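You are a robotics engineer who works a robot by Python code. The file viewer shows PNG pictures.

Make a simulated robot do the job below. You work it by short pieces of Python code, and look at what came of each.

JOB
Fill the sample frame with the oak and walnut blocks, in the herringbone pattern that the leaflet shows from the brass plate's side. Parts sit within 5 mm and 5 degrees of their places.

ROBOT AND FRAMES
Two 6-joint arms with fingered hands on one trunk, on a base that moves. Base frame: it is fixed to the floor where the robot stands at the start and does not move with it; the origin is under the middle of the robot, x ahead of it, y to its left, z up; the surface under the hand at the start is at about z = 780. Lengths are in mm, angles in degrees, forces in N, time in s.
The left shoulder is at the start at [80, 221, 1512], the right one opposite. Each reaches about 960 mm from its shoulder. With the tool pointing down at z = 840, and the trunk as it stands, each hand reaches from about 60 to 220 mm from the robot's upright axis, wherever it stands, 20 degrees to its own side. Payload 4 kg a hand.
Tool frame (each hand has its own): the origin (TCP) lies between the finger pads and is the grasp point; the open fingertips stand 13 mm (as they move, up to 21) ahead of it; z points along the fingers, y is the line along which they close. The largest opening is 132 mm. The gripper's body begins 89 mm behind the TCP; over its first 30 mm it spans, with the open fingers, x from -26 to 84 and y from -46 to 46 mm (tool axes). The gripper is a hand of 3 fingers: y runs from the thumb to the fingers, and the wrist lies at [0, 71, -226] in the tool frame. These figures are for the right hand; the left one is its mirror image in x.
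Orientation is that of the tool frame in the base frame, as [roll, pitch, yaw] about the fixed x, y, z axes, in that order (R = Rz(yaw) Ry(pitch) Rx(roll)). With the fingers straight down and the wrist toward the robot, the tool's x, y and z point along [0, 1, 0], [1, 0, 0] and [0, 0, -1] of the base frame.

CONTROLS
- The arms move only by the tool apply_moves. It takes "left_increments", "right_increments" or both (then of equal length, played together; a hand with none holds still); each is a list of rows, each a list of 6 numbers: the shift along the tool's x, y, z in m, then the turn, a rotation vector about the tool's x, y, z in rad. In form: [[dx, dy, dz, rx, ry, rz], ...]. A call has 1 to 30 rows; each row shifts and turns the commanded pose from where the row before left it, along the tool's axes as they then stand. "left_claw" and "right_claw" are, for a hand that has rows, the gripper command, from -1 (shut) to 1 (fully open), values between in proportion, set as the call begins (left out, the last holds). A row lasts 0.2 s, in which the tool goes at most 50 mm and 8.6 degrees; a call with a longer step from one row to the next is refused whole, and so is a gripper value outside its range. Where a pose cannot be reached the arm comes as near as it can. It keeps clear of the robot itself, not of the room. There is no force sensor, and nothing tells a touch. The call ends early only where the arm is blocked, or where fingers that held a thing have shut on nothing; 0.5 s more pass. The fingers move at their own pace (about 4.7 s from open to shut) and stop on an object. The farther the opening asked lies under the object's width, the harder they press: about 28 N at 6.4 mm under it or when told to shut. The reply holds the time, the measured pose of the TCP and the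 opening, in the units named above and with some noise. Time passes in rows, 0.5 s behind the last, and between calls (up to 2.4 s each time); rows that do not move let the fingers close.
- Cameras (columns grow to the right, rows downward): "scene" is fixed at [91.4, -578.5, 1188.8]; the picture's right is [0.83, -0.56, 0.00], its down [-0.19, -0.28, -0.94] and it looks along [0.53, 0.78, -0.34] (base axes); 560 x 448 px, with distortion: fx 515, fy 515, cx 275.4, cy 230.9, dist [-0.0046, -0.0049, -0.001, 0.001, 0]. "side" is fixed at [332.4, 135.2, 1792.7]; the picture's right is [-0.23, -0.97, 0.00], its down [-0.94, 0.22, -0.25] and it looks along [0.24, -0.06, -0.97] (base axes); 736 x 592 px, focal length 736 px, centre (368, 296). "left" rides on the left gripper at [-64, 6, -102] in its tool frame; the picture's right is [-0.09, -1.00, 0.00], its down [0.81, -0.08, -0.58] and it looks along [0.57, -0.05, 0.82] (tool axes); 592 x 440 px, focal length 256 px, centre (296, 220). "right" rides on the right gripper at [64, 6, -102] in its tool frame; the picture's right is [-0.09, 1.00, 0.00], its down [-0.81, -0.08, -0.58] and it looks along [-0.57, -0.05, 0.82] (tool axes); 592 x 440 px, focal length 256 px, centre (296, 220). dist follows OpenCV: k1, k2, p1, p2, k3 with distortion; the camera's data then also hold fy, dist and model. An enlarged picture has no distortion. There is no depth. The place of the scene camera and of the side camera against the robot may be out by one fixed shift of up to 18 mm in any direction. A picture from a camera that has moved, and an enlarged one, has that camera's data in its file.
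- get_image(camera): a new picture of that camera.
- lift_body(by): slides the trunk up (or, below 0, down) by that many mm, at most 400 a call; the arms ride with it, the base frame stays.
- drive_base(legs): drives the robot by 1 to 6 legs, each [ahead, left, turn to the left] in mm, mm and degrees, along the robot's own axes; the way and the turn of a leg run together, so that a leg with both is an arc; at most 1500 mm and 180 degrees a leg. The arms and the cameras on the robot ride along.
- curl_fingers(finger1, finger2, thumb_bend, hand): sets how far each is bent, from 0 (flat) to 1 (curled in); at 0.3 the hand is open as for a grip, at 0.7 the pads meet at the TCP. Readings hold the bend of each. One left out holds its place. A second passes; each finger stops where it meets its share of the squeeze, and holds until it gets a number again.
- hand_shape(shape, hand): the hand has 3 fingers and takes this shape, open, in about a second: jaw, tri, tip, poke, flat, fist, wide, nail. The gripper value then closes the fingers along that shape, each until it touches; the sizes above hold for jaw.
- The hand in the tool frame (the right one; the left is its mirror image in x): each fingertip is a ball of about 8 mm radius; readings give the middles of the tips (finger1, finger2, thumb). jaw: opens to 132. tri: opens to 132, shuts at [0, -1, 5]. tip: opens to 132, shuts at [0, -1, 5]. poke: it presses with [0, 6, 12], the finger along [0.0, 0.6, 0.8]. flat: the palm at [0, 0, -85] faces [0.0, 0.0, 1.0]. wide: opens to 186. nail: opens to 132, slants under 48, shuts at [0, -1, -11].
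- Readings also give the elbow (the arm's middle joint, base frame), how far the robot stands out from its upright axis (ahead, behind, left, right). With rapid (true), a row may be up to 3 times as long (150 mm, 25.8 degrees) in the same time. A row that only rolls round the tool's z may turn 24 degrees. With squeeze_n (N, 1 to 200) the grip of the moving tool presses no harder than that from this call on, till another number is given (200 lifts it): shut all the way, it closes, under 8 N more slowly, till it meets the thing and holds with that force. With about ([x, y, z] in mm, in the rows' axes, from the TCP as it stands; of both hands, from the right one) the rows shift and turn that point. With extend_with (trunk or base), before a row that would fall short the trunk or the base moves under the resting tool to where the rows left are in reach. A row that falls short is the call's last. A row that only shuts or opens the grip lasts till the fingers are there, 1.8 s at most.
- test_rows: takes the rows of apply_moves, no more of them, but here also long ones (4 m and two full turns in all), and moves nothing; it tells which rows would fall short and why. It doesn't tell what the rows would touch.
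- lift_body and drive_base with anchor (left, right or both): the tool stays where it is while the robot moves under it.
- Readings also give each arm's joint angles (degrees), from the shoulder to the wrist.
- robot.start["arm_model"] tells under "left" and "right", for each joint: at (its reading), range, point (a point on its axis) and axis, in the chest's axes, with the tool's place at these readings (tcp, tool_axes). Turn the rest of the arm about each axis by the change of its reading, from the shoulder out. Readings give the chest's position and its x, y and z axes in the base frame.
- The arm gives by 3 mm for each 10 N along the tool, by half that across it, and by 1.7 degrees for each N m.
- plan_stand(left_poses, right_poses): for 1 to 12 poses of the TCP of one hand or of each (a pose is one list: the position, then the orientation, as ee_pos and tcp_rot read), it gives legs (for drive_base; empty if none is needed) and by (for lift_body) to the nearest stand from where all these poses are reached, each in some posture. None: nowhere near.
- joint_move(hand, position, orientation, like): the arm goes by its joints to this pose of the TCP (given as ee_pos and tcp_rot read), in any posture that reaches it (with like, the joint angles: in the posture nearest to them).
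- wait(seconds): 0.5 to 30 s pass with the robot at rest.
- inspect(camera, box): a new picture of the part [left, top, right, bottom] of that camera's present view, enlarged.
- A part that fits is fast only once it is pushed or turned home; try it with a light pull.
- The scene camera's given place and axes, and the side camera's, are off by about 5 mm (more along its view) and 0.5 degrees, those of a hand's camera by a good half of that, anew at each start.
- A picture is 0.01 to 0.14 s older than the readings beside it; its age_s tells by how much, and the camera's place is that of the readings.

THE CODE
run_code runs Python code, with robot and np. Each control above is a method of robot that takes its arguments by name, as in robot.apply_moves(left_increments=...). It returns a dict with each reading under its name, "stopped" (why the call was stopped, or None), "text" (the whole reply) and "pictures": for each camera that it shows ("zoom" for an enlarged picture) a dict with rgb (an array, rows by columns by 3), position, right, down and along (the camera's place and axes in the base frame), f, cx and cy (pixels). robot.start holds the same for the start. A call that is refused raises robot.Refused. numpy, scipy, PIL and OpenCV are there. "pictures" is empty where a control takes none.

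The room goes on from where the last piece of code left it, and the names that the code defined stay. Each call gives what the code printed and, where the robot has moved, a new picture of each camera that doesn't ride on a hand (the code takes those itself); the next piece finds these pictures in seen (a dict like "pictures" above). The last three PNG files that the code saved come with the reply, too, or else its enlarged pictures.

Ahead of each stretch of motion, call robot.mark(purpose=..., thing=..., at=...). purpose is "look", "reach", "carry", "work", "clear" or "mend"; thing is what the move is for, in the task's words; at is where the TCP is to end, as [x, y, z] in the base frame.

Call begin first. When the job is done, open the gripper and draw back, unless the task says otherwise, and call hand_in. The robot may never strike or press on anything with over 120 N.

Request:
begin()

```text
The code runs in /workdir/runs/start0.
t: 0.0
left_ee_pos: [729.6, 219.9, 987.5]
left_tcp_rot: [151.3, -0.1, 90.0]
left_finger_gap: 132.1
left_shape: jaw
left_bend: [0.3, 0.3, 0.3]
left_fingertips: [[-12.6, 73.8, 5.0], [12.0, 74.5, 5.7], [-0.7, -75.1, 4.6]]
left_joint angles: [0.0, 36.5, 0.0, 58.0, 0.0, -105.7, -0.1]
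left_elbow: [335.9, 219.7, 1230.8]
right_ee_pos: [665.0, -154.6, 986.6]
right_tcp_rot: [-179.9, 0.0, 90.1]
right_finger_gap: 131.9
right_shape: jaw
right_bend: [0.3, 0.3, 0.3]
right_fingertips: [[12.3, 73.8, 4.8], [-11.6, 73.6, 4.8], [0.1, -75.1, 3.8]]
right_joint angles: [-5.8, 56.0, 0.0, 20.1, 4.1, -115.7, 6.3]
right_elbow: [408.0, -184.3, 1334.7]
trunk travel left (down, up): [-765.0, 75.0]
robot x, y, heading: [0.2, 2.2, 0.1]
stands out: [807.0, 290.0, 293.0, 299.0]
chest position: [6.1, 0.7, 1512.0]
chest axes: [[1.0, 0.0, -0.0039], [0.0, 1.0, -0.0002], [0.0039, 0.0002, 1.0]]
at 0 s; pictures: scene, side
```

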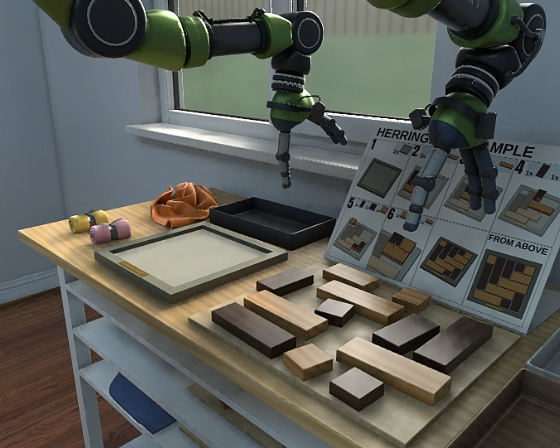

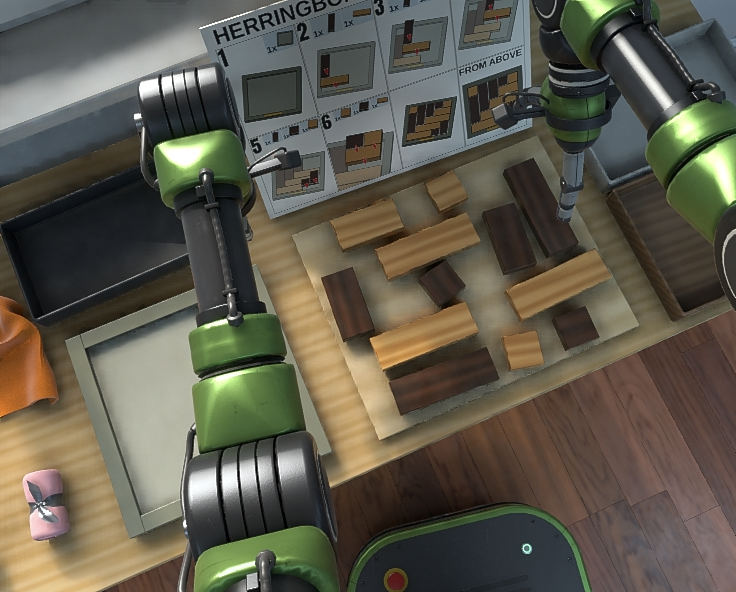

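```python
from PIL import Image
import cv2, json
print(robot.start.keys())
print(robot.start.get("text"))
print(robot.start["arm_model"])
def save(p,name,scale=1):
    im=Image.fromarray(np.asarray(p['rgb']).astype(np.uint8))
    if scale!=1: im=im.resize((int(im.width*scale),int(im.height*scale)),Image.LANCZOS)
    im.save(name)
r=robot.inspect(camera="scene",box=[320,110,560,340])
print(r['text'], {k:(v if k!='rgb' else v.shape) for k,v in r['pictures']['zoom'].items()})
save(r['pictures']['zoom'],'a.png')
r=robot.get_image(camera="right"); pr0=r['pictures']['right']; save(pr0,'b.png',1.5)
r=robot.get_image(camera="left"); pl0=r['pictures']['left']; save(pl0,'c.png',1.5)
print({k:(v if k!='rgb' else v.shape) for k,v in pr0.items()})
```

```text
dict_keys(['stopped', 'text', 't', 'left_ee_pos', 'left_tcp_rot', 'left_finger_gap', 'left_shape', 'left_bend', 'left_fingertips', 'left_joint angles', 'left_elbow', 'right_ee_pos', 'right_tcp_rot', 'right_finger_gap', 'right_shape', 'right_bend', 'right_fingertips', 'right_joint angles', 'right_elbow', 'trunk travel left (down, up)', 'robot x, y, heading', 'stands out', 'chest position', 'chest axes', 'pictures', 'arm_model'])
t: 0.0
left_ee_pos: [729.6, 219.9, 987.5]
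left_tcp_rot: [151.3, -0.1, 90.0]
left_finger_gap: 132.1
left_shape: jaw
left_bend: [0.3, 0.3, 0.3]
left_fingertips: [[-12.6, 73.8, 5.0], [12.0, 74.5, 5.7], [-0.7, -75.1, 4.6]]
left_joint angles: [0.0, 36.5, 0.0, 58.0, 0.0, -105.7, -0.1]
left_elbow: [335.9, 219.7, 1230.8]
right_ee_pos: [665.0, -154.6, 986.6]
right_tcp_rot: [-179.9, 0.0, 90.1]
right_finger_gap: 131.9
right_shape: jaw
right_bend: [0.3, 0.3, 0.3]
right_fingertips: [[12.3, 73.8, 4.8], [-11.6, 73.6, 4.8], [0.1, -75.1, 3.8]]
right_joint angles: [-5.8, 56.0, 0.0, 20.1, 4.1, -115.7, 6.3]
right_elbow: [408.0, -184.3, 1334.7]
trunk travel left (down, up): [-765.0, 75.0]
robot x, y, heading: [0.2, 2.2, 0.1]
stands out: [807.0, 290.0, 293.0, 299.0]
chest position: [6.1, 0.7, 1512.0]
chest axes: [[1.0, 0.0, -0.0039], [0.0, 1.0, -0.0002], [0.0039, 0.0002, 1.0]]
{'left': {'at': [-0.01, 36.55, 0.0, 57.96, -0.03, -105.7, -0.07], 'range': [[-107.0, 107.0], [-66.0, 124.0], [0.0, 0.0], [2.0, 147.0], [-164.0, 164.0], [-115.0, 115.0], [-172.0, 172.0]], 'point': [[73.7, 220.5, 104.1], [74.1, 220.5, 0.5], [141.5, 220.5, -89.6], [329.0, 220.5, -277.2], [441.2, 220.5, -306.0], [672.9, 220.5, -286.8], [659.6, 220.5, -355.5]], 'axis': [[-0.0039, -0.0002, 1.0], [-0.0001, -1.0, -0.0002], [0.0, 0.0, 0.0], [-0.0001, -1.0, -0.0002], [-0.9966, 0.0002, -0.0825], [-0.0001, -1.0, -0.0007], [0.1903, -0.0007, 0.9817]], 'slides': [False, False, False, False, False, False, False], 'tcp': [720.6, 220.5, -518.4], 'tool_axes': [[0.0013, 1.0, 0.0004], [0.8744, -0.0014, 0.4853], [0.4853, -0.0003, -0.8744]]}, 'right': {'at': [-5.82, 55.95, 0.0, 20.07, 4.13, -115.7, 6.27], 'range': [[-107.0, 107.0], [-66.0, 124.0], [0.0, 0.0], [2.0, 147.0], [-164.0, 164.0], [-115.0, 115.0], [-172.0, 172.0]], 'point': [[73.7, -221.2, 104.0], [74.1, -221.1, 0.4], [167.1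, -211.7, -62.2], [405.0, -187.4, -176.8], [501.8, -177.6, -239.7], [726.6, -154.7, -295.0], [681.9, -154.7, -348.9]], 'axis': [[0.0039, 0.0002, -1.0], [0.1014, -0.9948, 0.0002], [0.0, 0.0, 0.0], [0.1014, -0.9948, 0.0002], [0.9663, 0.0984, -0.2377], [0.0841, -0.994, -0.0698], [-0.6382, 0.0001, -0.7699]], 'slides': [False, False, False, False, False, False, False], 'tcp': [657.2, -154.7, -521.0], 'tool_axes': [[-0.0001, 1.0, 0.0001], [1.0, 0.0001, 0.006], [0.006, 0.0001, -1.0]]}}
1.93 times; it has an f, cx and cy of its own {'position': array([  91.4, -578.5, 1188.8]), 'right': array([ 0.826 , -0.5636,  0.    ]), 'down': array([-0.1896, -0.2779, -0.9417]), 'along': array([ 0.5308,  0.7779, -0.3364]), 'f': 996.5, 'cx': -4.7, 'cy': 233.6, 'age_s': 0.053, 'rgb': (445, 560, 3)}
{'position': array([ 670. ,  -89. , 1088.4]), 'right': array([ 0.9957, -0.0922, -0.0028]), 'down': array([-0.0739, -0.8149,  0.5748]), 'along': array([-0.0553, -0.5722, -0.8183]), 'f': 256.1, 'cx': 296.0, 'cy': 220.0, 'age_s': 0.04, 'rgb': (440, 592, 3)}
at 0 s; pictures: a.png, b.png, c.png
```

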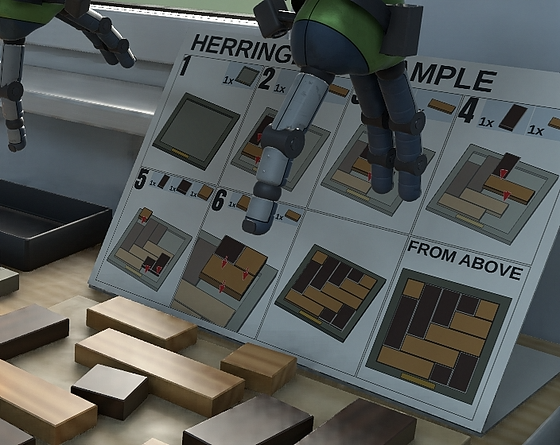

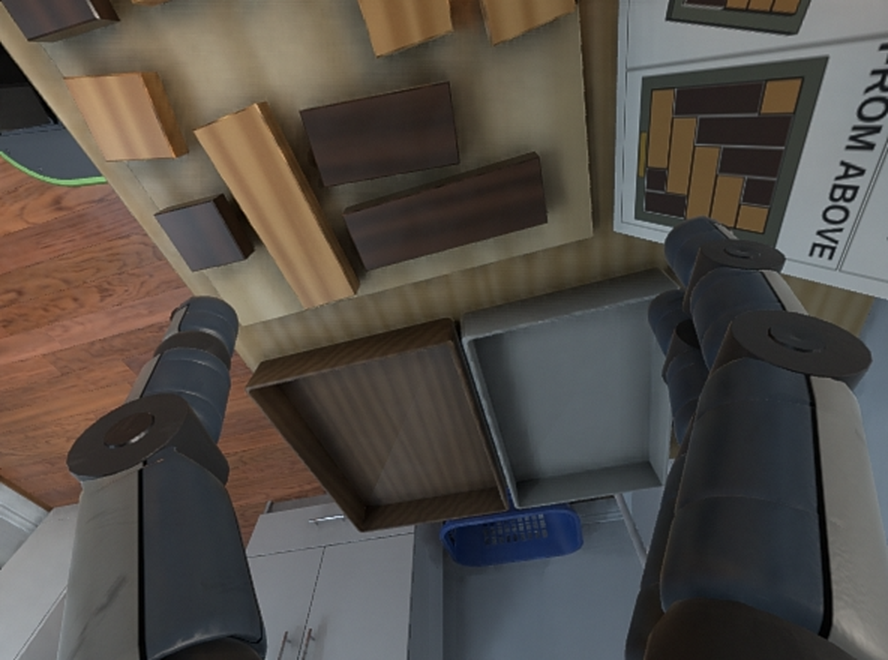

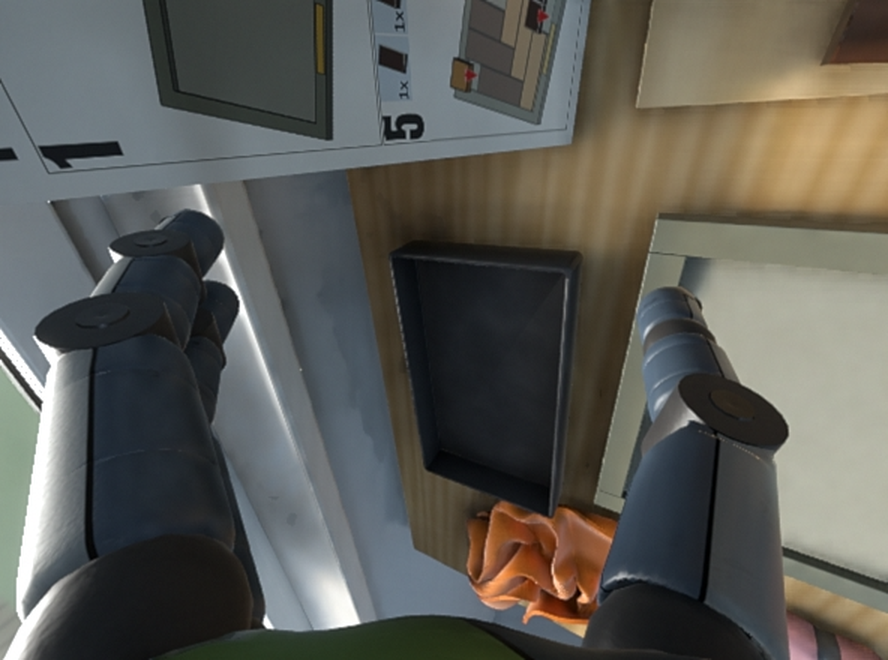

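```python
def zoom(cam,box,name=None,scale=1):
    r=robot.inspect(camera=cam,box=box); p=r['pictures']['zoom']
    if name: save(p,name,scale)
    return p
z1=zoom("side",[200,0,380,130],'a.png',1.4)
z2=zoom("side",[360,0,540,130],'b.png',1.4)
z3=zoom("side",[240,85,420,225],'c.png',1.4)
```

```text
at 0 s; pictures: a.png, b.png, c.png
```

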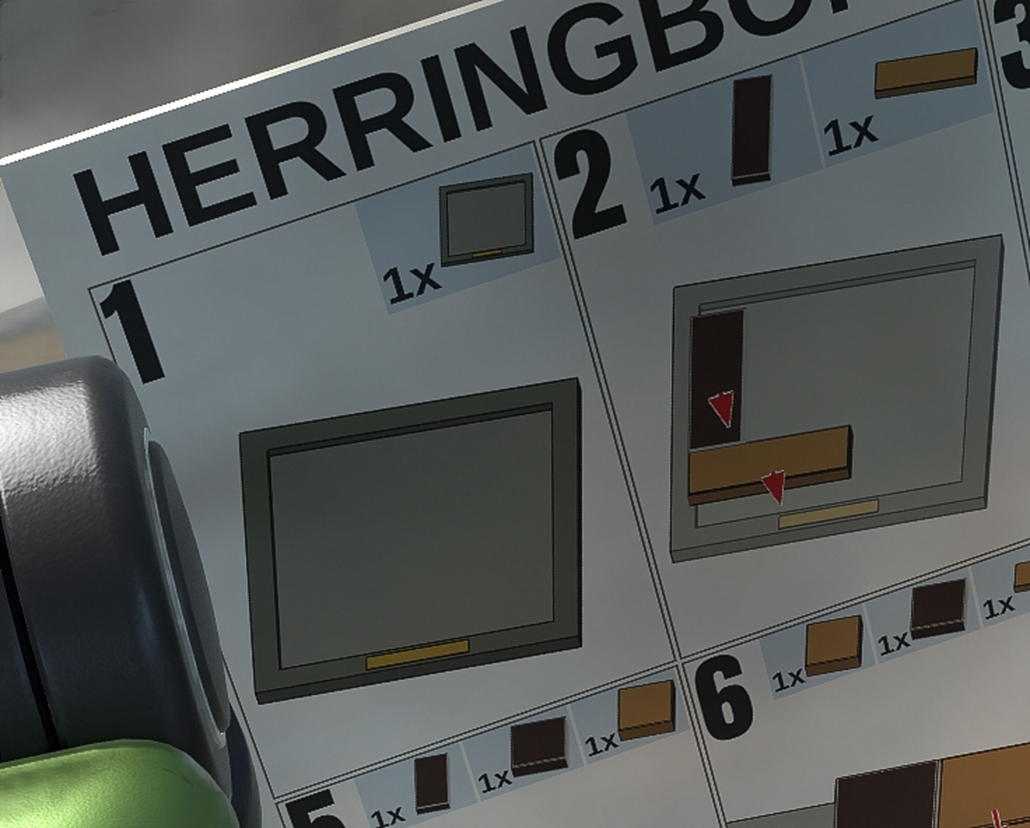

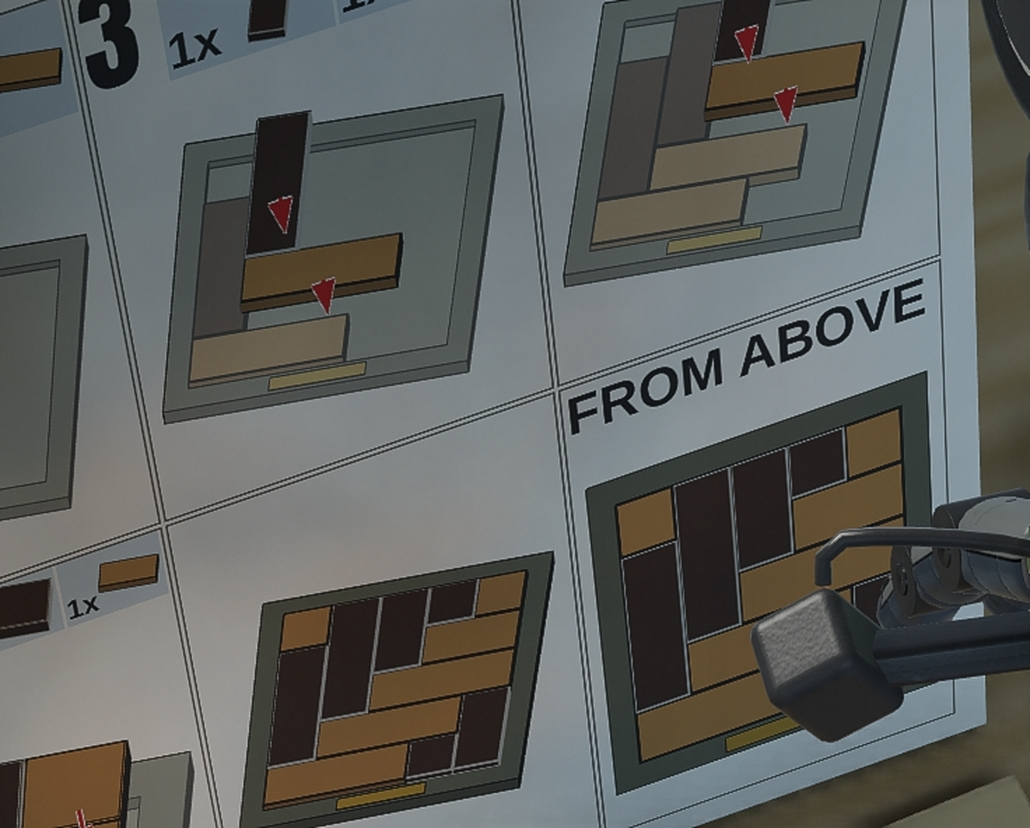

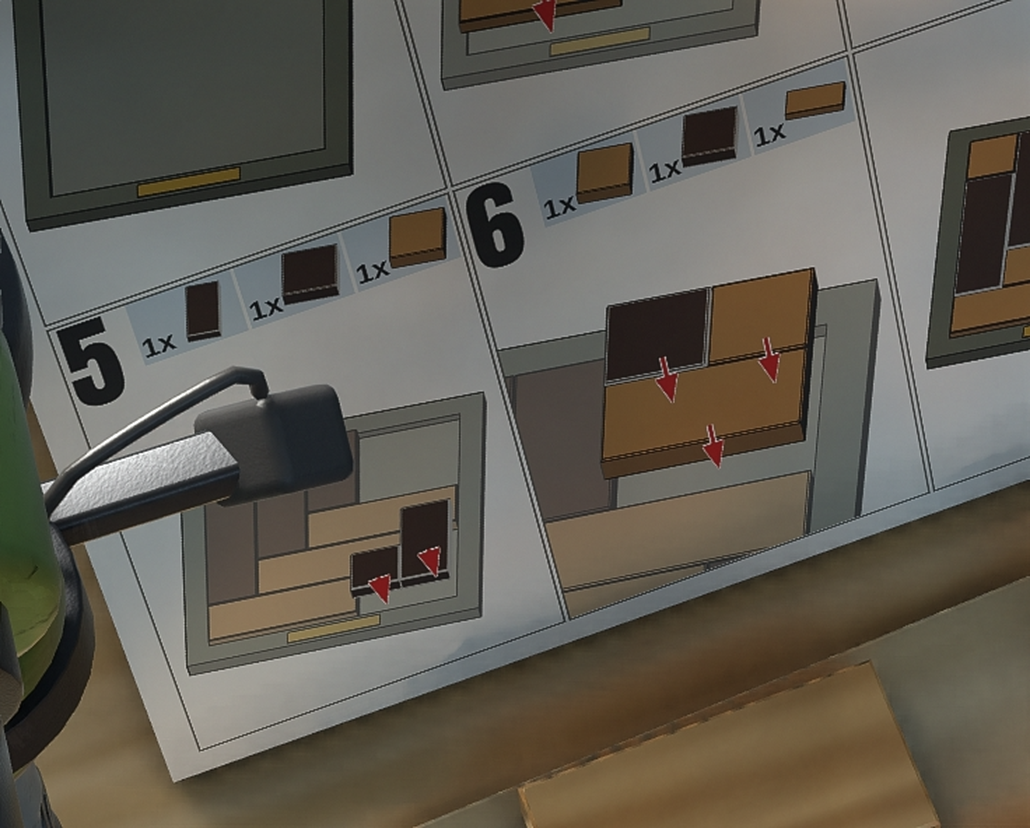

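```python
z1=zoom("right",[400,20,580,180],'a.png',1.4)
z2=zoom("scene",[325,195,435,290],'b.png',1.6)
z3=zoom("scene",[440,140,560,245],'c.png',1.6)
```

```text
at 0 s; pictures: a.png, b.png, c.png
```

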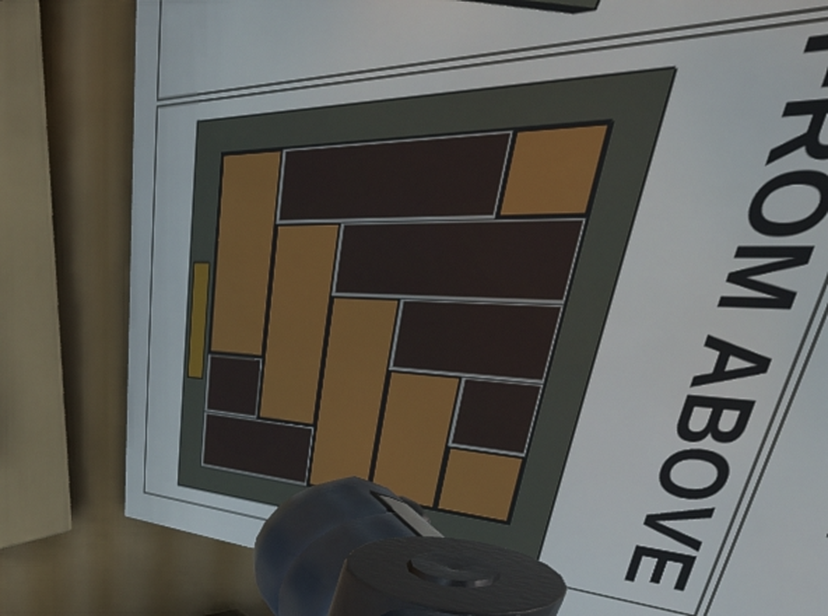

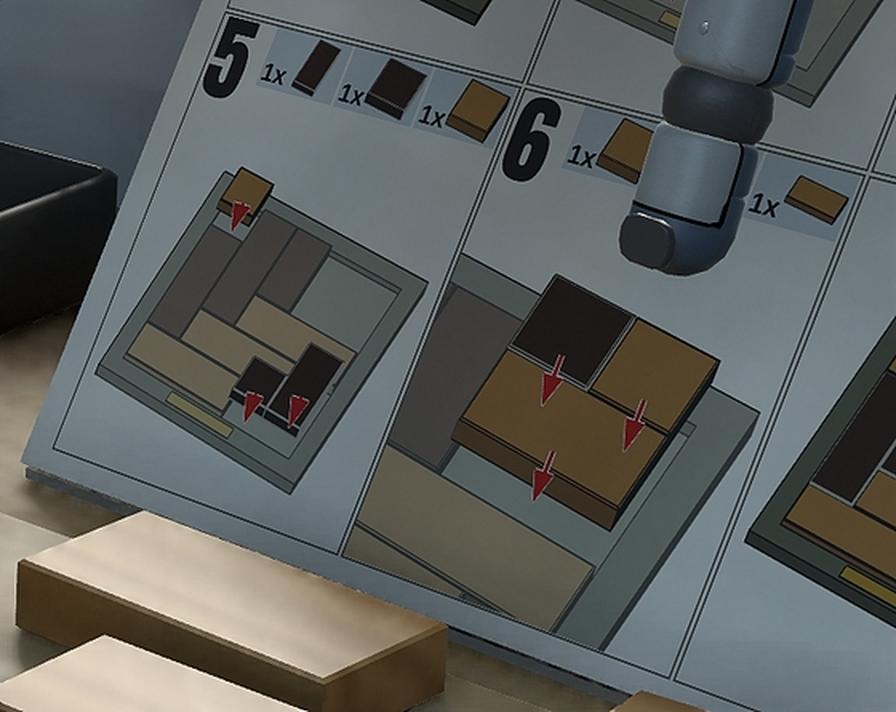

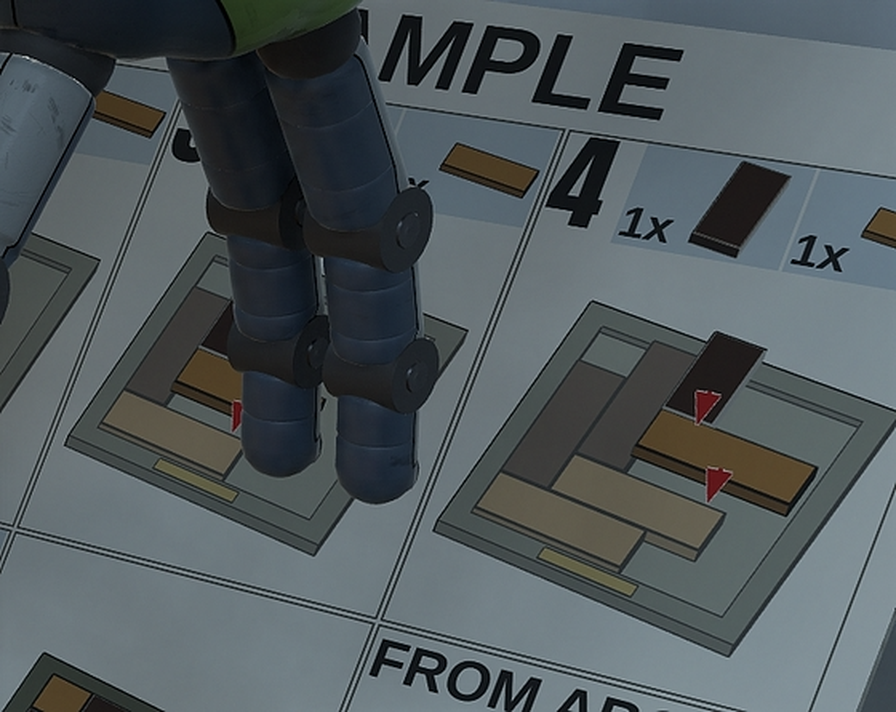

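```python
zs_frame=zoom("scene",[85,190,305,320],'a.png',2)
zs_blocks=zoom("scene",[185,245,515,440],'b.png',2)
zd_blocks=zoom("side",[280,120,650,440],'c.png',1.6)
for z in (zs_frame,zs_blocks,zd_blocks): print({k:(v if k!='rgb' else v.shape) for k,v in z.items()})
```

```text
{'position': array([  91.4, -578.5, 1188.8]), 'right': array([ 0.826 , -0.5636,  0.    ]), 'down': array([-0.1896, -0.2779, -0.9417]), 'along': array([ 0.5308,  0.7779, -0.3364]), 'f': 1308.3, 'cx': 484.7, 'cy': 161.1, 'age_s': 0.053, 'rgb': (445, 560, 3)}
{'position': array([  91.4, -578.5, 1188.8]), 'right': array([ 0.826 , -0.5636,  0.    ]), 'down': array([-0.1896, -0.2779, -0.9417]), 'along': array([ 0.5308,  0.7779, -0.3364]), 'f': 872.1, 'cx': 153.5, 'cy': 52.2, 'age_s': 0.053, 'rgb': (445, 560, 3)}
{'position': array([ 332.4,  135.2, 1792.7]), 'right': array([-0.2251, -0.9743,  0.    ]), 'down': array([-0.9431,  0.2179, -0.2511]), 'along': array([ 0.2447, -0.0565, -0.968 ]), 'f': 1360.8, 'cx': 188.5, 'cy': 325.6, 'age_s': 0.046, 'rgb': (592, 736, 3)}
at 0 s; pictures: a.png, b.png, c.png
```

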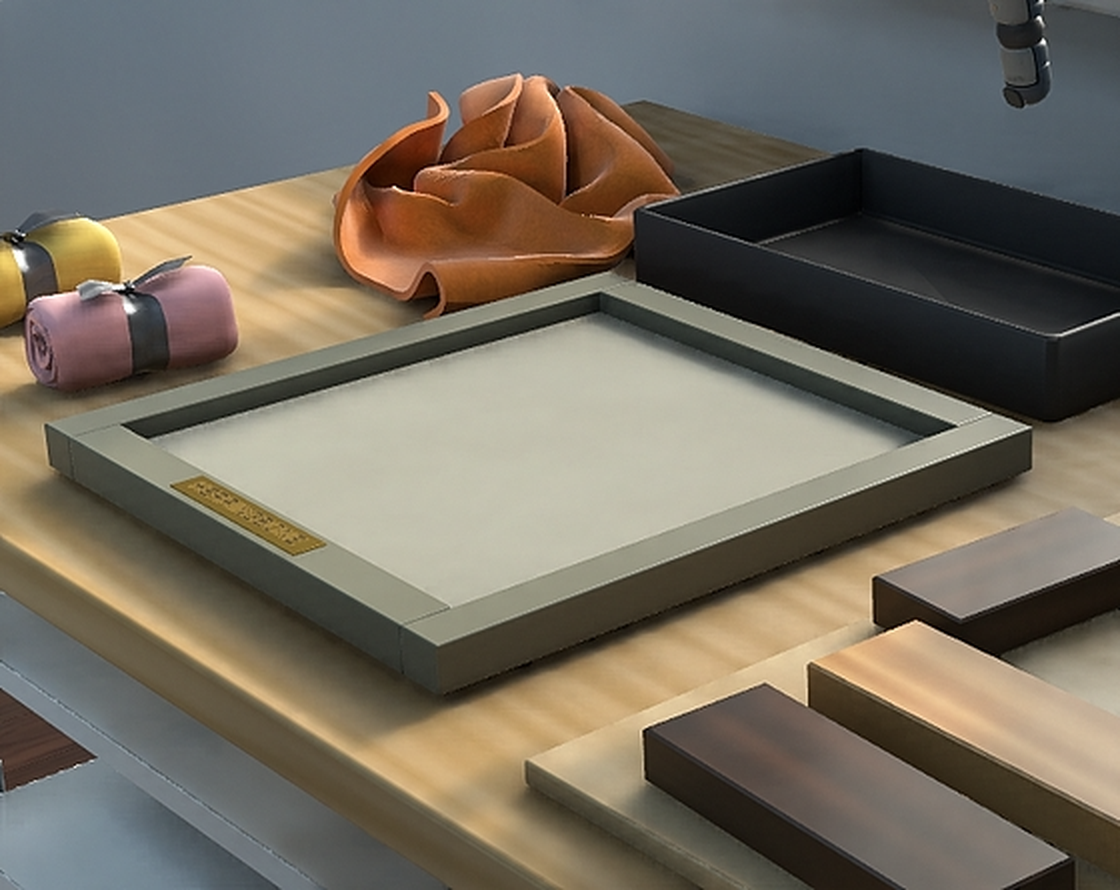

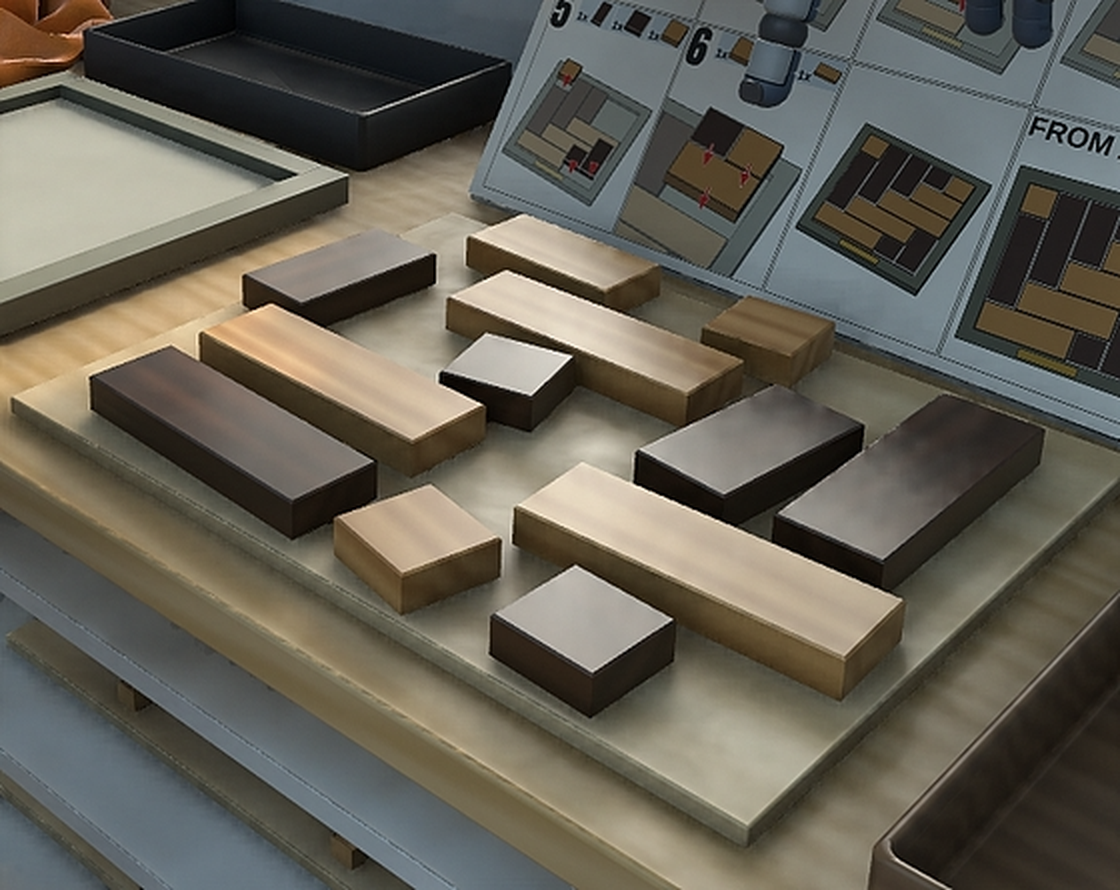

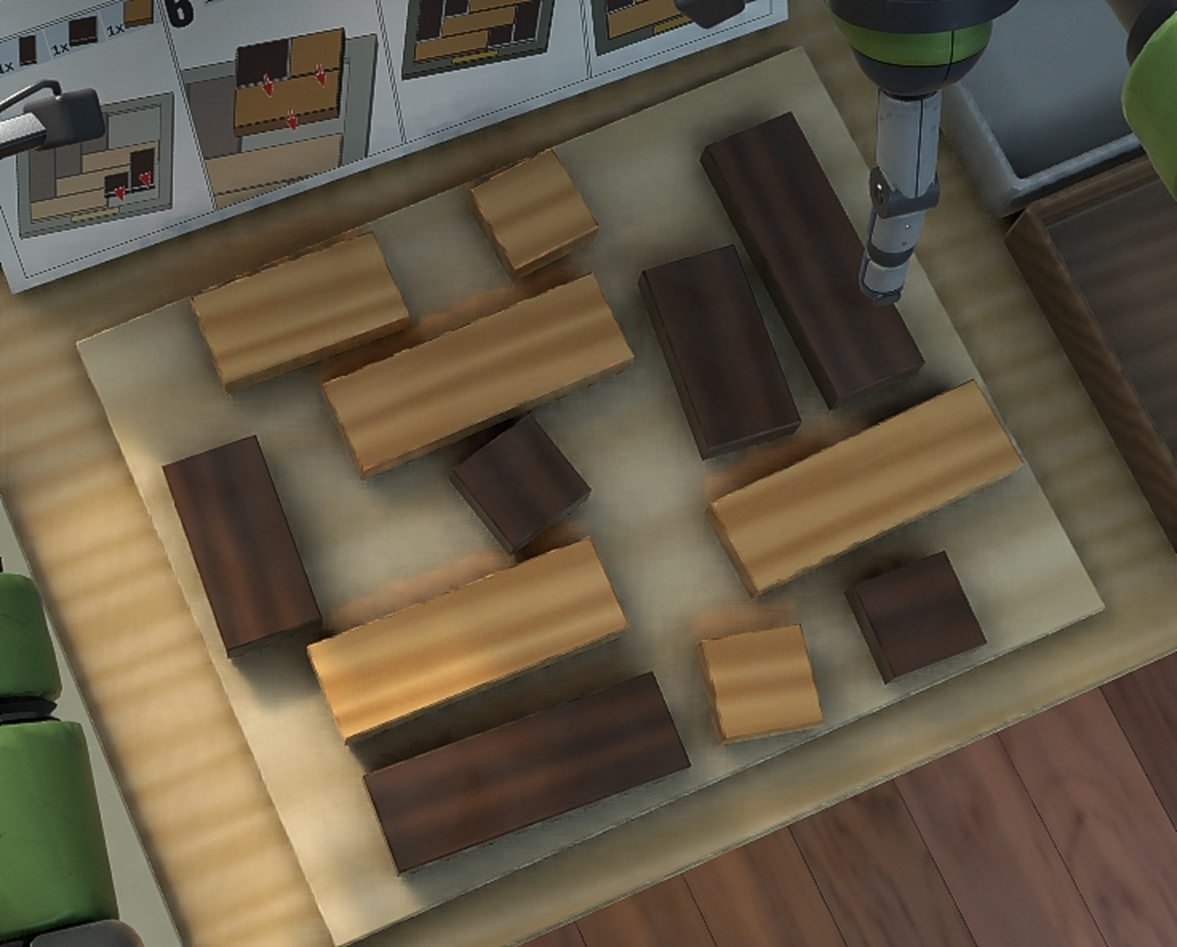

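```python
from scipy.spatial.transform import Rotation as Rot
from scipy.optimize import least_squares
np.set_printoptions(precision=2,suppress=True,linewidth=160)
def ray(p,u,v):
    d=np.array(p['right'])*(u-p['cx'])/p['f']+np.array(p['down'])*(v-p['cy'])/p['f']+np.array(p['along'])
    return np.array(p['position'],float),d/np.linalg.norm(d)
def onz(p,u,v,z):
    o,d=ray(p,u,v); return o+d*(z-o[2])/d[2]
def proj(p,X):
    X=np.asarray(X,float)-np.array(p['position'])
    z=X@np.array(p['along'])
    return np.stack([p['cx']+p['f']*(X@np.array(p['right']))/z,p['cy']+p['f']*(X@np.array(p['down']))/z],-1)
def tri(obs):
    A=np.zeros((3,3));b=np.zeros(3);rs=[]
    for p,u,v in obs:
        o,d=ray(p,u,v);M=np.eye(3)-np.outer(d,d);A+=M;b+=M@o;rs.append((o,M))
    X=np.linalg.solve(A,b)
    return X,[round(float(np.linalg.norm(M@(X-o))),1) for o,M in rs]
# top corners: side px (1.6x), scene px (2x)
C={
'W3a':([(364,776),(652,672),(690,765),(400,872)],[(90,376),(293,500),(377,460),(172,345)]),
'O3a':([(308,647),(588,537),(627,627),(345,738)],[(200,333),(413,442),(486,405),(271,304)]),
'W2a':([(164,466),(256,435),(321,619),(228,651)],[(243,275),(301,304),(436,253),(378,228)]),
'O3b':([(323,383),(594,273),(633,356),(363,470)],[(447,298),(687,394),(743,360),(505,270)]),
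'O2':([(192,298),(373,231),(409,316),(227,384)],[(467,238),(605,291),(661,265),(524,214)]),
'O1a':([(474,186),(554,148),(598,228),(516,268)],[(703,327),(791,355),(835,321),(748,295)]),
'W1a':([(455,468),(532,413),(591,490),(514,547)],[(440,372),(531,396),(573,355),(486,333)]),
'W2b':([(644,271),(734,244),(800,421),(709,450)],[(778,384),(864,423),(724,494),(637,450)]),
'W3b':([(706,146),(792,112),(924,364),(837,399)],[(944,393),(1044,427),(883,562),(774,515)]),
'O3c':([(713,504),(975,379),(1022,463),(759,592)],[(513,507),(845,658),(904,599),(583,462)]),
'W1b':([(856,586),(945,551),(987,641),(896,677)],[(490,617),(591,673),(676,618),(576,565)]),
'O1b':([(704,641),(802,624),(823,721),(725,739)],[(335,518),(401,574),(501,538),(430,484)]),
}
C['W2a']=(C['W2a'][0],[(378,228),(436,253),(301,304),(243,275)])
for k,(a,b) in C.items():
    P=[];E=[]
    for (u,v),(s,t) in zip(a,b):
        X,e=tri([(zd_blocks,u/1.6,v/1.6),(zs_blocks,s/2,t/2)]);P.append(X);E.append(e[0])
    P=np.array(P)
    print(k,P.mean(0),[round(np.linalg.norm(P[i]-P[(i+1)%4]),1) for i in range(4)],P[:,2],E, round(np.degrees(np.arctan2(*(P[1]-P[0]+P[2]-P[3])[[1,0]])),1))
zd_frame=zoom("side",[50,250,350,550],'a.png',1.6)
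zl_frame=zoom("left",[390,120,592,440],'b.png',1.6)
```

```text
W3a [444.72   2.83 800.41] [np.float64(143.0), np.float64(34.7), np.float64(140.9), np.float64(31.5)] [789.63 788.78 813.14 810.1 ] [20.4, 18.6, 18.6, 19.4] -82.9
O3a [511.75  13.97 799.08] [np.float64(143.2), np.float64(38.1), np.float64(140.9), np.float64(34.1)] [788.53 786.86 811.7  809.22] [19.1, 17.3, 17.7, 18.0] -81.1
W2a [580.48 106.65 798.33] [np.float64(46.2), np.float64(94.6), np.float64(46.0), np.float64(95.1)] [797.85 798.71 798.5  798.27] [0.4, 0.3, 0.3, 0.0] -83.7
O3b [637.03 -22.85 799.26] [np.float64(145.2), np.float64(43.1), np.float64(140.4), np.float64(40.3)] [787.88 786.96 812.37 809.83] [17.0, 14.6, 14.7, 16.0] -79.6
O2 [687.91  53.18 798.76] [np.float64(95.4), np.float64(40.2), np.float64(93.5), np.float64(38.0)] [789.12 789.01 809.23 807.67] [17.0, 15.7, 16.0, 16.8] -81.5
O1a [712.13 -70.16 799.41] [np.float64(46.5), np.float64(49.2), np.float64(45.2), np.float64(46.8)] [786.34 785.43 813.46 812.39] [14.3, 12.6, 13.1, 13.0] -75.2
W1a [579.47 -29.39 799.58] [np.float64(47.4), np.float64(52.6), np.float64(44.8), np.float64(51.3)] [782.55 782.87 817.24 815.66] [13.7, 12.7, 11.9, 12.8] -66.5
W2b [ 623.44 -139.64  799.64] [np.float64(46.2), np.float64(94.2), np.float64(46.1), np.float64(94.9)] [799.04 799.77 800.32 799.41] [0.7, 0.5, 0.5, 0.6] -85.6
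W3b [ 659.17 -196.58  799.34] [np.float64(46.4), np.float64(142.4), np.float64(46.7), np.float64(143.1)] [798.32 800.38 799.67 799.01] [0.8, 0.8, 1.0, 0.4] -80.7
O3c [ 540.68 -188.25  800.1 ] [np.float64(146.8), np.float64(51.2), np.float64(138.3), np.float64(43.8)] [784.73 781.41 819.09 815.16] [16.3, 13.4, 13.6, 16.1] -77.0
W1b [ 474.43 -193.85  800.81] [np.float64(46.7), np.float64(41.9), np.float64(45.4), np.float64(39.6)] [785.38 785.36 817.25 815.24] [18.1, 17.2, 16.5, 17.1] -81.6
O1b [ 460.12 -113.87  800.97] [np.float64(46.5), np.float64(25.9), np.float64(46.3), np.float64(25.4)] [792.31 792.62 809.98 808.97] [20.9, 20.4, 20.0, 19.9] -92.7
at 0 s; pictures: a.png, b.png
```

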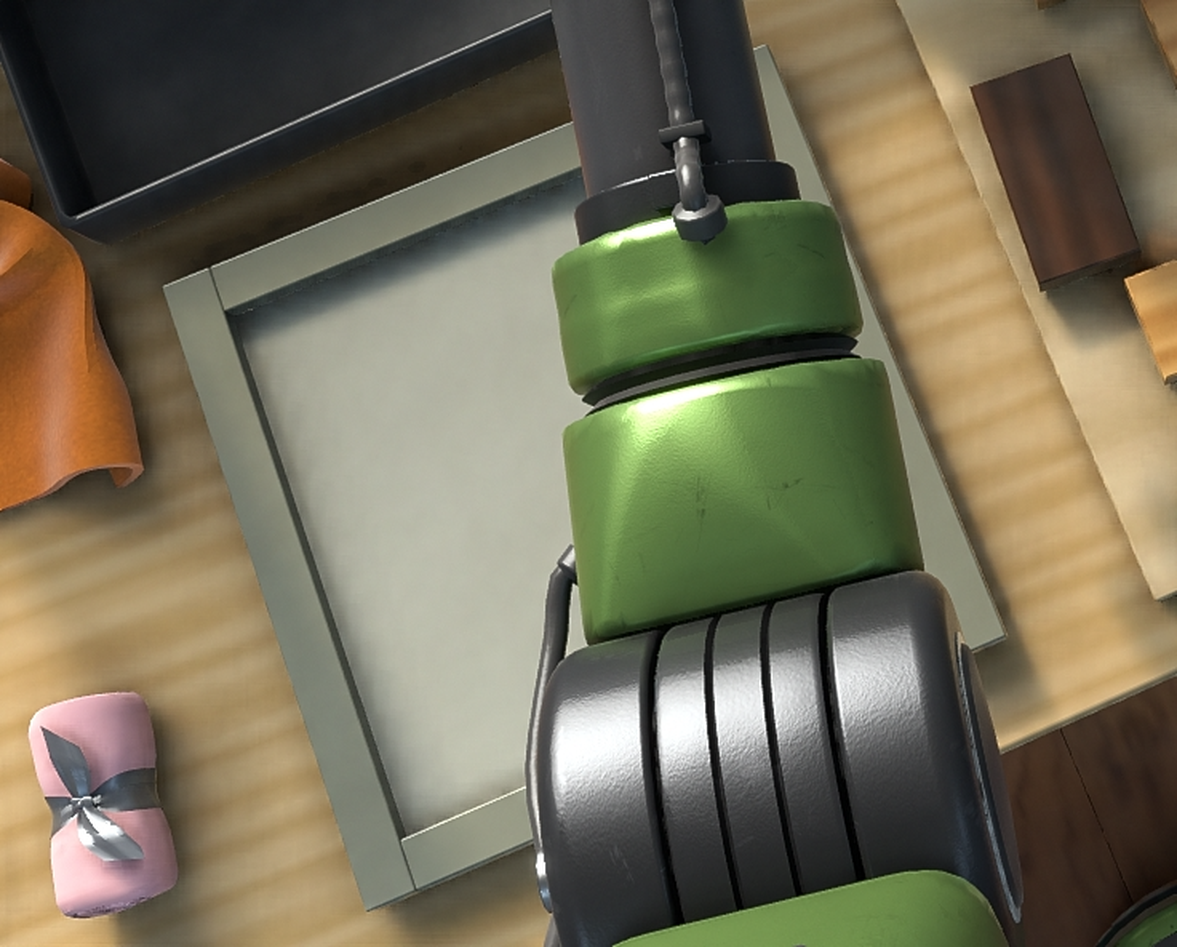

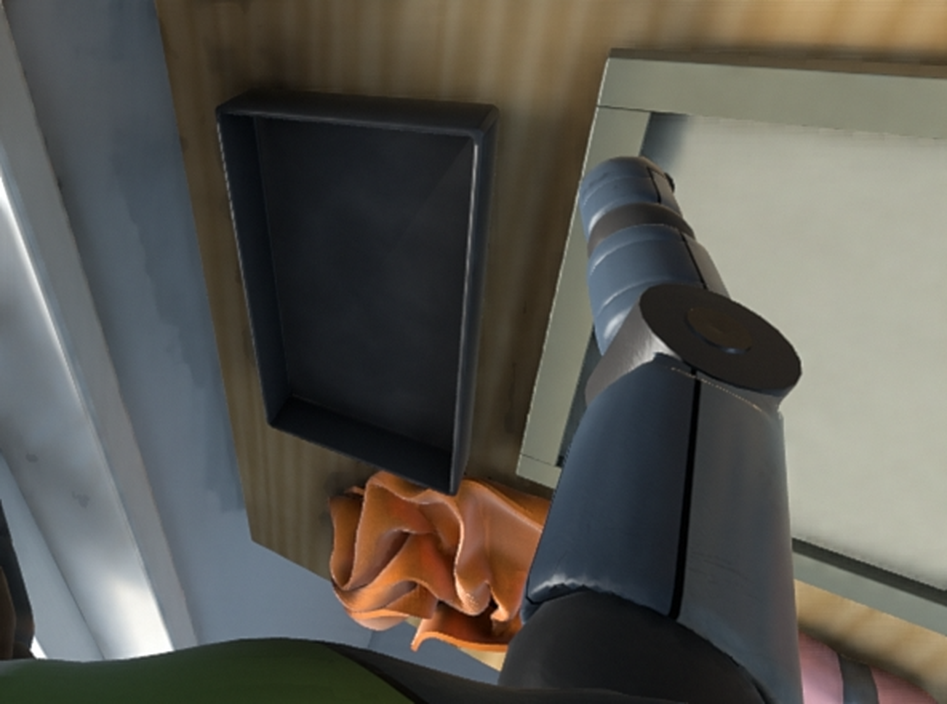

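```python
for k in C:
    if k not in('W2a','W2b','W3b'): C[k]=(C[k][0],C[k][1][::-1])
B0={}
for k,(a,b) in C.items():
    P=[];E=[]
    for (u,v),(s,t) in zip(a,b):
        X,e=tri([(zd_blocks,u/1.6,v/1.6),(zs_blocks,s/2,t/2)]);P.append(X);E.append(e[0])
    P=np.array(P);B0[k]=P
    print(k,P.mean(0),np.array([np.linalg.norm(P[i]-P[(i+1)%4]) for i in range(4)]),P[:,2],E, round(np.degrees(np.arctan2(*(P[1]-P[0]+P[2]-P[3])[[1,0]])),1))
for n,a,b in [('oFL',(164,287),(612,271)),('oFR',(767,44),(1031,427)),('oNR',(1006,635),(439,646)),('oNL',(367,909),(45,423)),('iFL',(226,312),(600,292)),('iNL',(401,839),(120,424))]:
    print(n,tri([(zd_frame,a[0]/1.6,a[1]/1.6),(zs_frame,b[0]/2,b[1]/2)]))
z1=zoom("scene",[315,350,400,418],'a.png',2)
z2=zoom("scene",[395,150,505,238],'b.png',2)
z3=zoom("scene",[260,110,360,195],'c.png',2)
```

```text
W3a [445.33   3.14 799.56] [142.21  46.18 142.09  46.81] [798.86 800.28 800.15 798.97] [0.1, 0.6, 0.3, 0.3] -82.9
O3a [512.37  14.2  798.39] [142.43  46.44 142.02  46.05] [798.18 798.85 798.52 798.  ] [0.0, 0.7, 0.6, 0.3] -81.1
W2a [580.48 106.65 798.33] [46.16 94.65 45.99 95.14] [797.85 798.71 798.5  798.27] [0.4, 0.3, 0.3, 0.0] -83.7
O3b [637.6  -22.78 798.84] [143.43  45.61 142.42  47.08] [798.37 799.63 799.1  798.26] [0.2, 0.4, 0.5, 0.0] -79.6
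O2 [688.61  53.34 798.18] [94.62 47.18 94.46 47.23] [797.97 798.52 798.71 797.52] [0.4, 0.5, 0.5, 0.1] -81.6
O1a [712.5  -70.21 799.28] [45.66 46.21 46.   45.9 ] [799.85 799.79 798.96 798.52] [0.8, 0.3, 0.9, 0.3] -75.3
W1a [579.69 -29.47 799.66] [45.91 46.24 46.2  46.81] [799.25 800.37 800.01 799.  ] [0.3, 0.3, 0.3, 0.2] -66.6
W2b [ 623.44 -139.64  799.64] [46.22 94.24 46.07 94.88] [799.04 799.77 800.32 799.41] [0.7, 0.5, 0.5, 0.6] -85.6
W3b [ 659.17 -196.58  799.34] [ 46.4  142.38  46.7  143.1 ] [798.32 800.38 799.67 799.01] [0.8, 0.8, 1.0, 0.4] -80.7
O3c [ 541.1  -188.28  799.98] [142.18  45.72 142.86  47.02] [799.74 800.81 799.91 799.47] [0.6, 0.5, 0.7, 0.2] -77.1
W1b [ 475.06 -193.83  800.32] [45.92 46.48 46.2  46.43] [800.29 800.86 800.9  799.24] [0.4, 0.6, 0.1, 0.3] -81.6
O1b [ 460.92 -113.61  799.85] [46.81 46.21 46.12 46.2 ] [799.95 800.38 799.98 799.09] [0.2, 0.3, 0.1, 0.0] -92.6
oFL (array([618.48, 499.2 , 790.52]), [1.0, 1.0])
oFR (array([666.96, 220.68, 792.  ]), [0.0, 0.0])
oNR (array([388.25, 171.29, 792.91]), [0.2, 0.2])
oNL (array([338.84, 450.48, 791.83]), [0.7, 0.7])
iFL (array([600.51, 474.42, 790.56]), [0.2, 0.2])
iNL (array([363.41, 432.69, 791.71]), [0.3, 0.3])
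at 0 s; pictures: a.png, b.png, c.png
```

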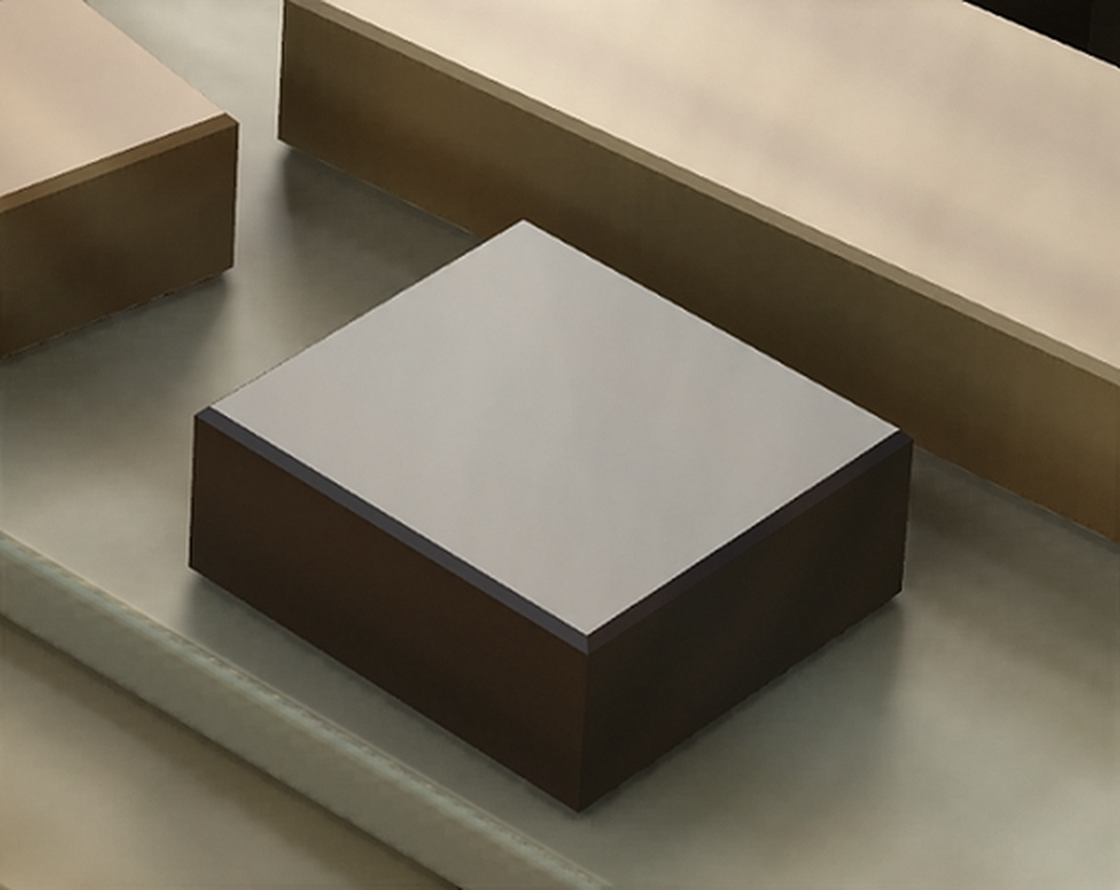

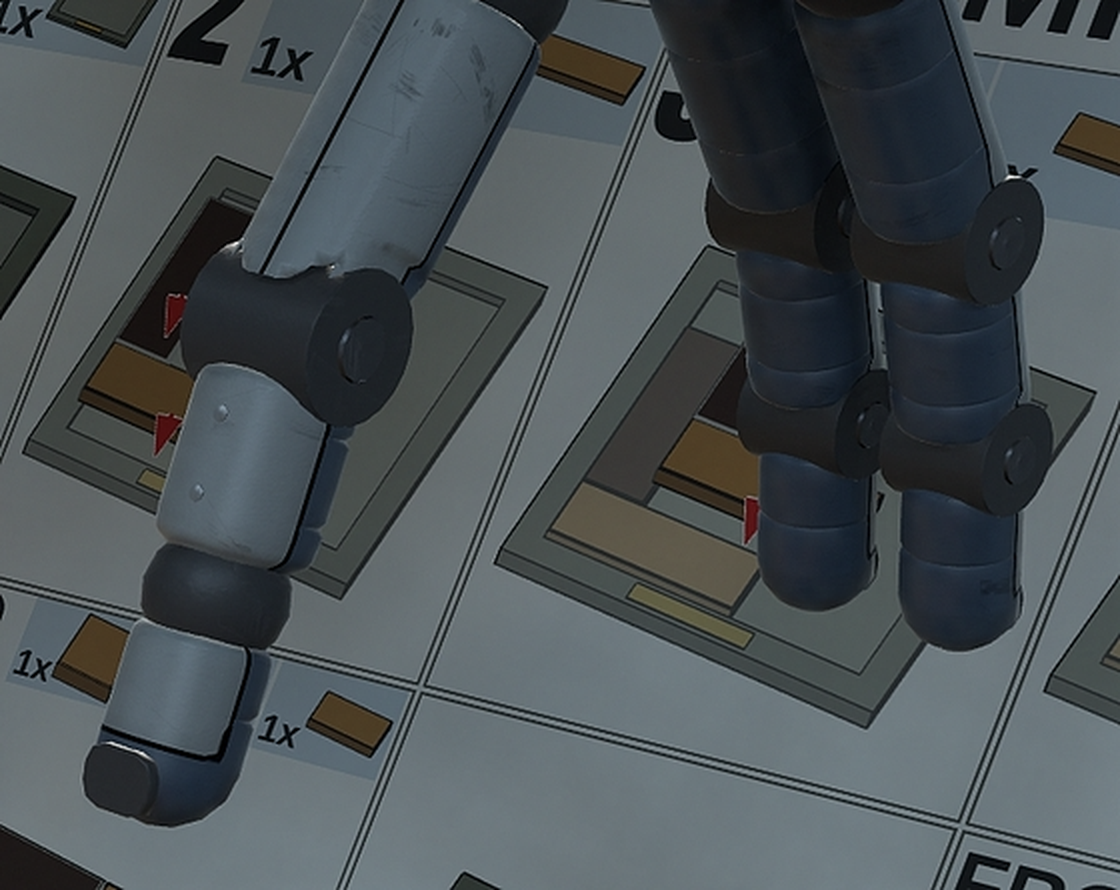

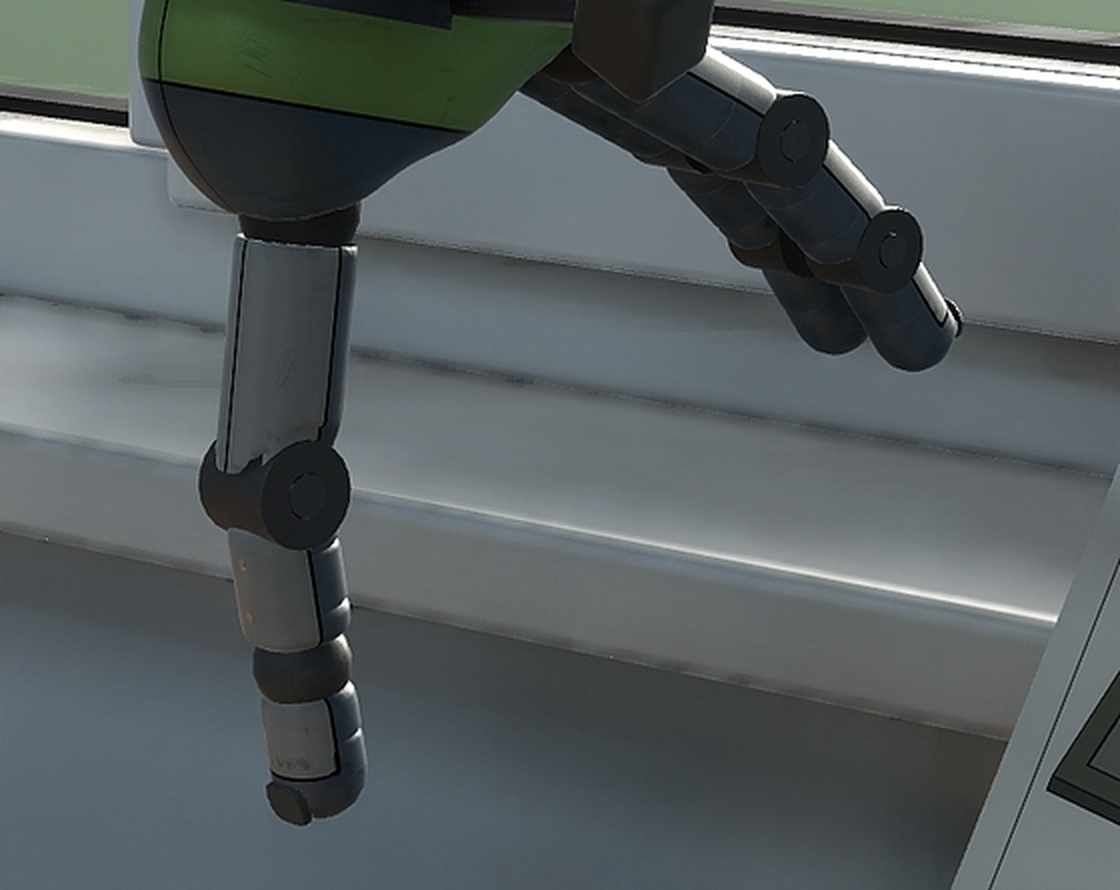

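```python
import time
t0=time.time()
for i in range(4):
    r=robot.get_image(camera="right");p=r['pictures']['right']
    print(list(r.keys()),p['position'],np.round(p['along'],4).tolist(),r.get('t'))
print(time.time()-t0)
zA=zoom("scene",[170,205,250,269],'a.png',2)
zB=zoom("scene",[225,230,305,294],'b.png',2)
zC=zoom("scene",[88,238,183,314],'c.png',2)
zW=z1
print(zA['f'],zW['f'])
```

```text
['stopped', 'text', 'taken', 'pictures'] [ 670.   -89.  1088.4] [-0.0553, -0.5722, -0.8183] None
['stopped', 'text', 'taken', 'pictures'] [ 670.   -89.  1088.4] [-0.0553, -0.5722, -0.8183] None
['stopped', 'text', 'taken', 'pictures'] [ 670.   -89.  1088.4] [-0.0553, -0.5722, -0.8183] None
['stopped', 'text', 'taken', 'pictures'] [ 670.   -89.  1088.4] [-0.0553, -0.5722, -0.8183] None
2.0209176540374756
3584.3 3362.2
at 0 s; pictures: a.png, b.png, c.png
```

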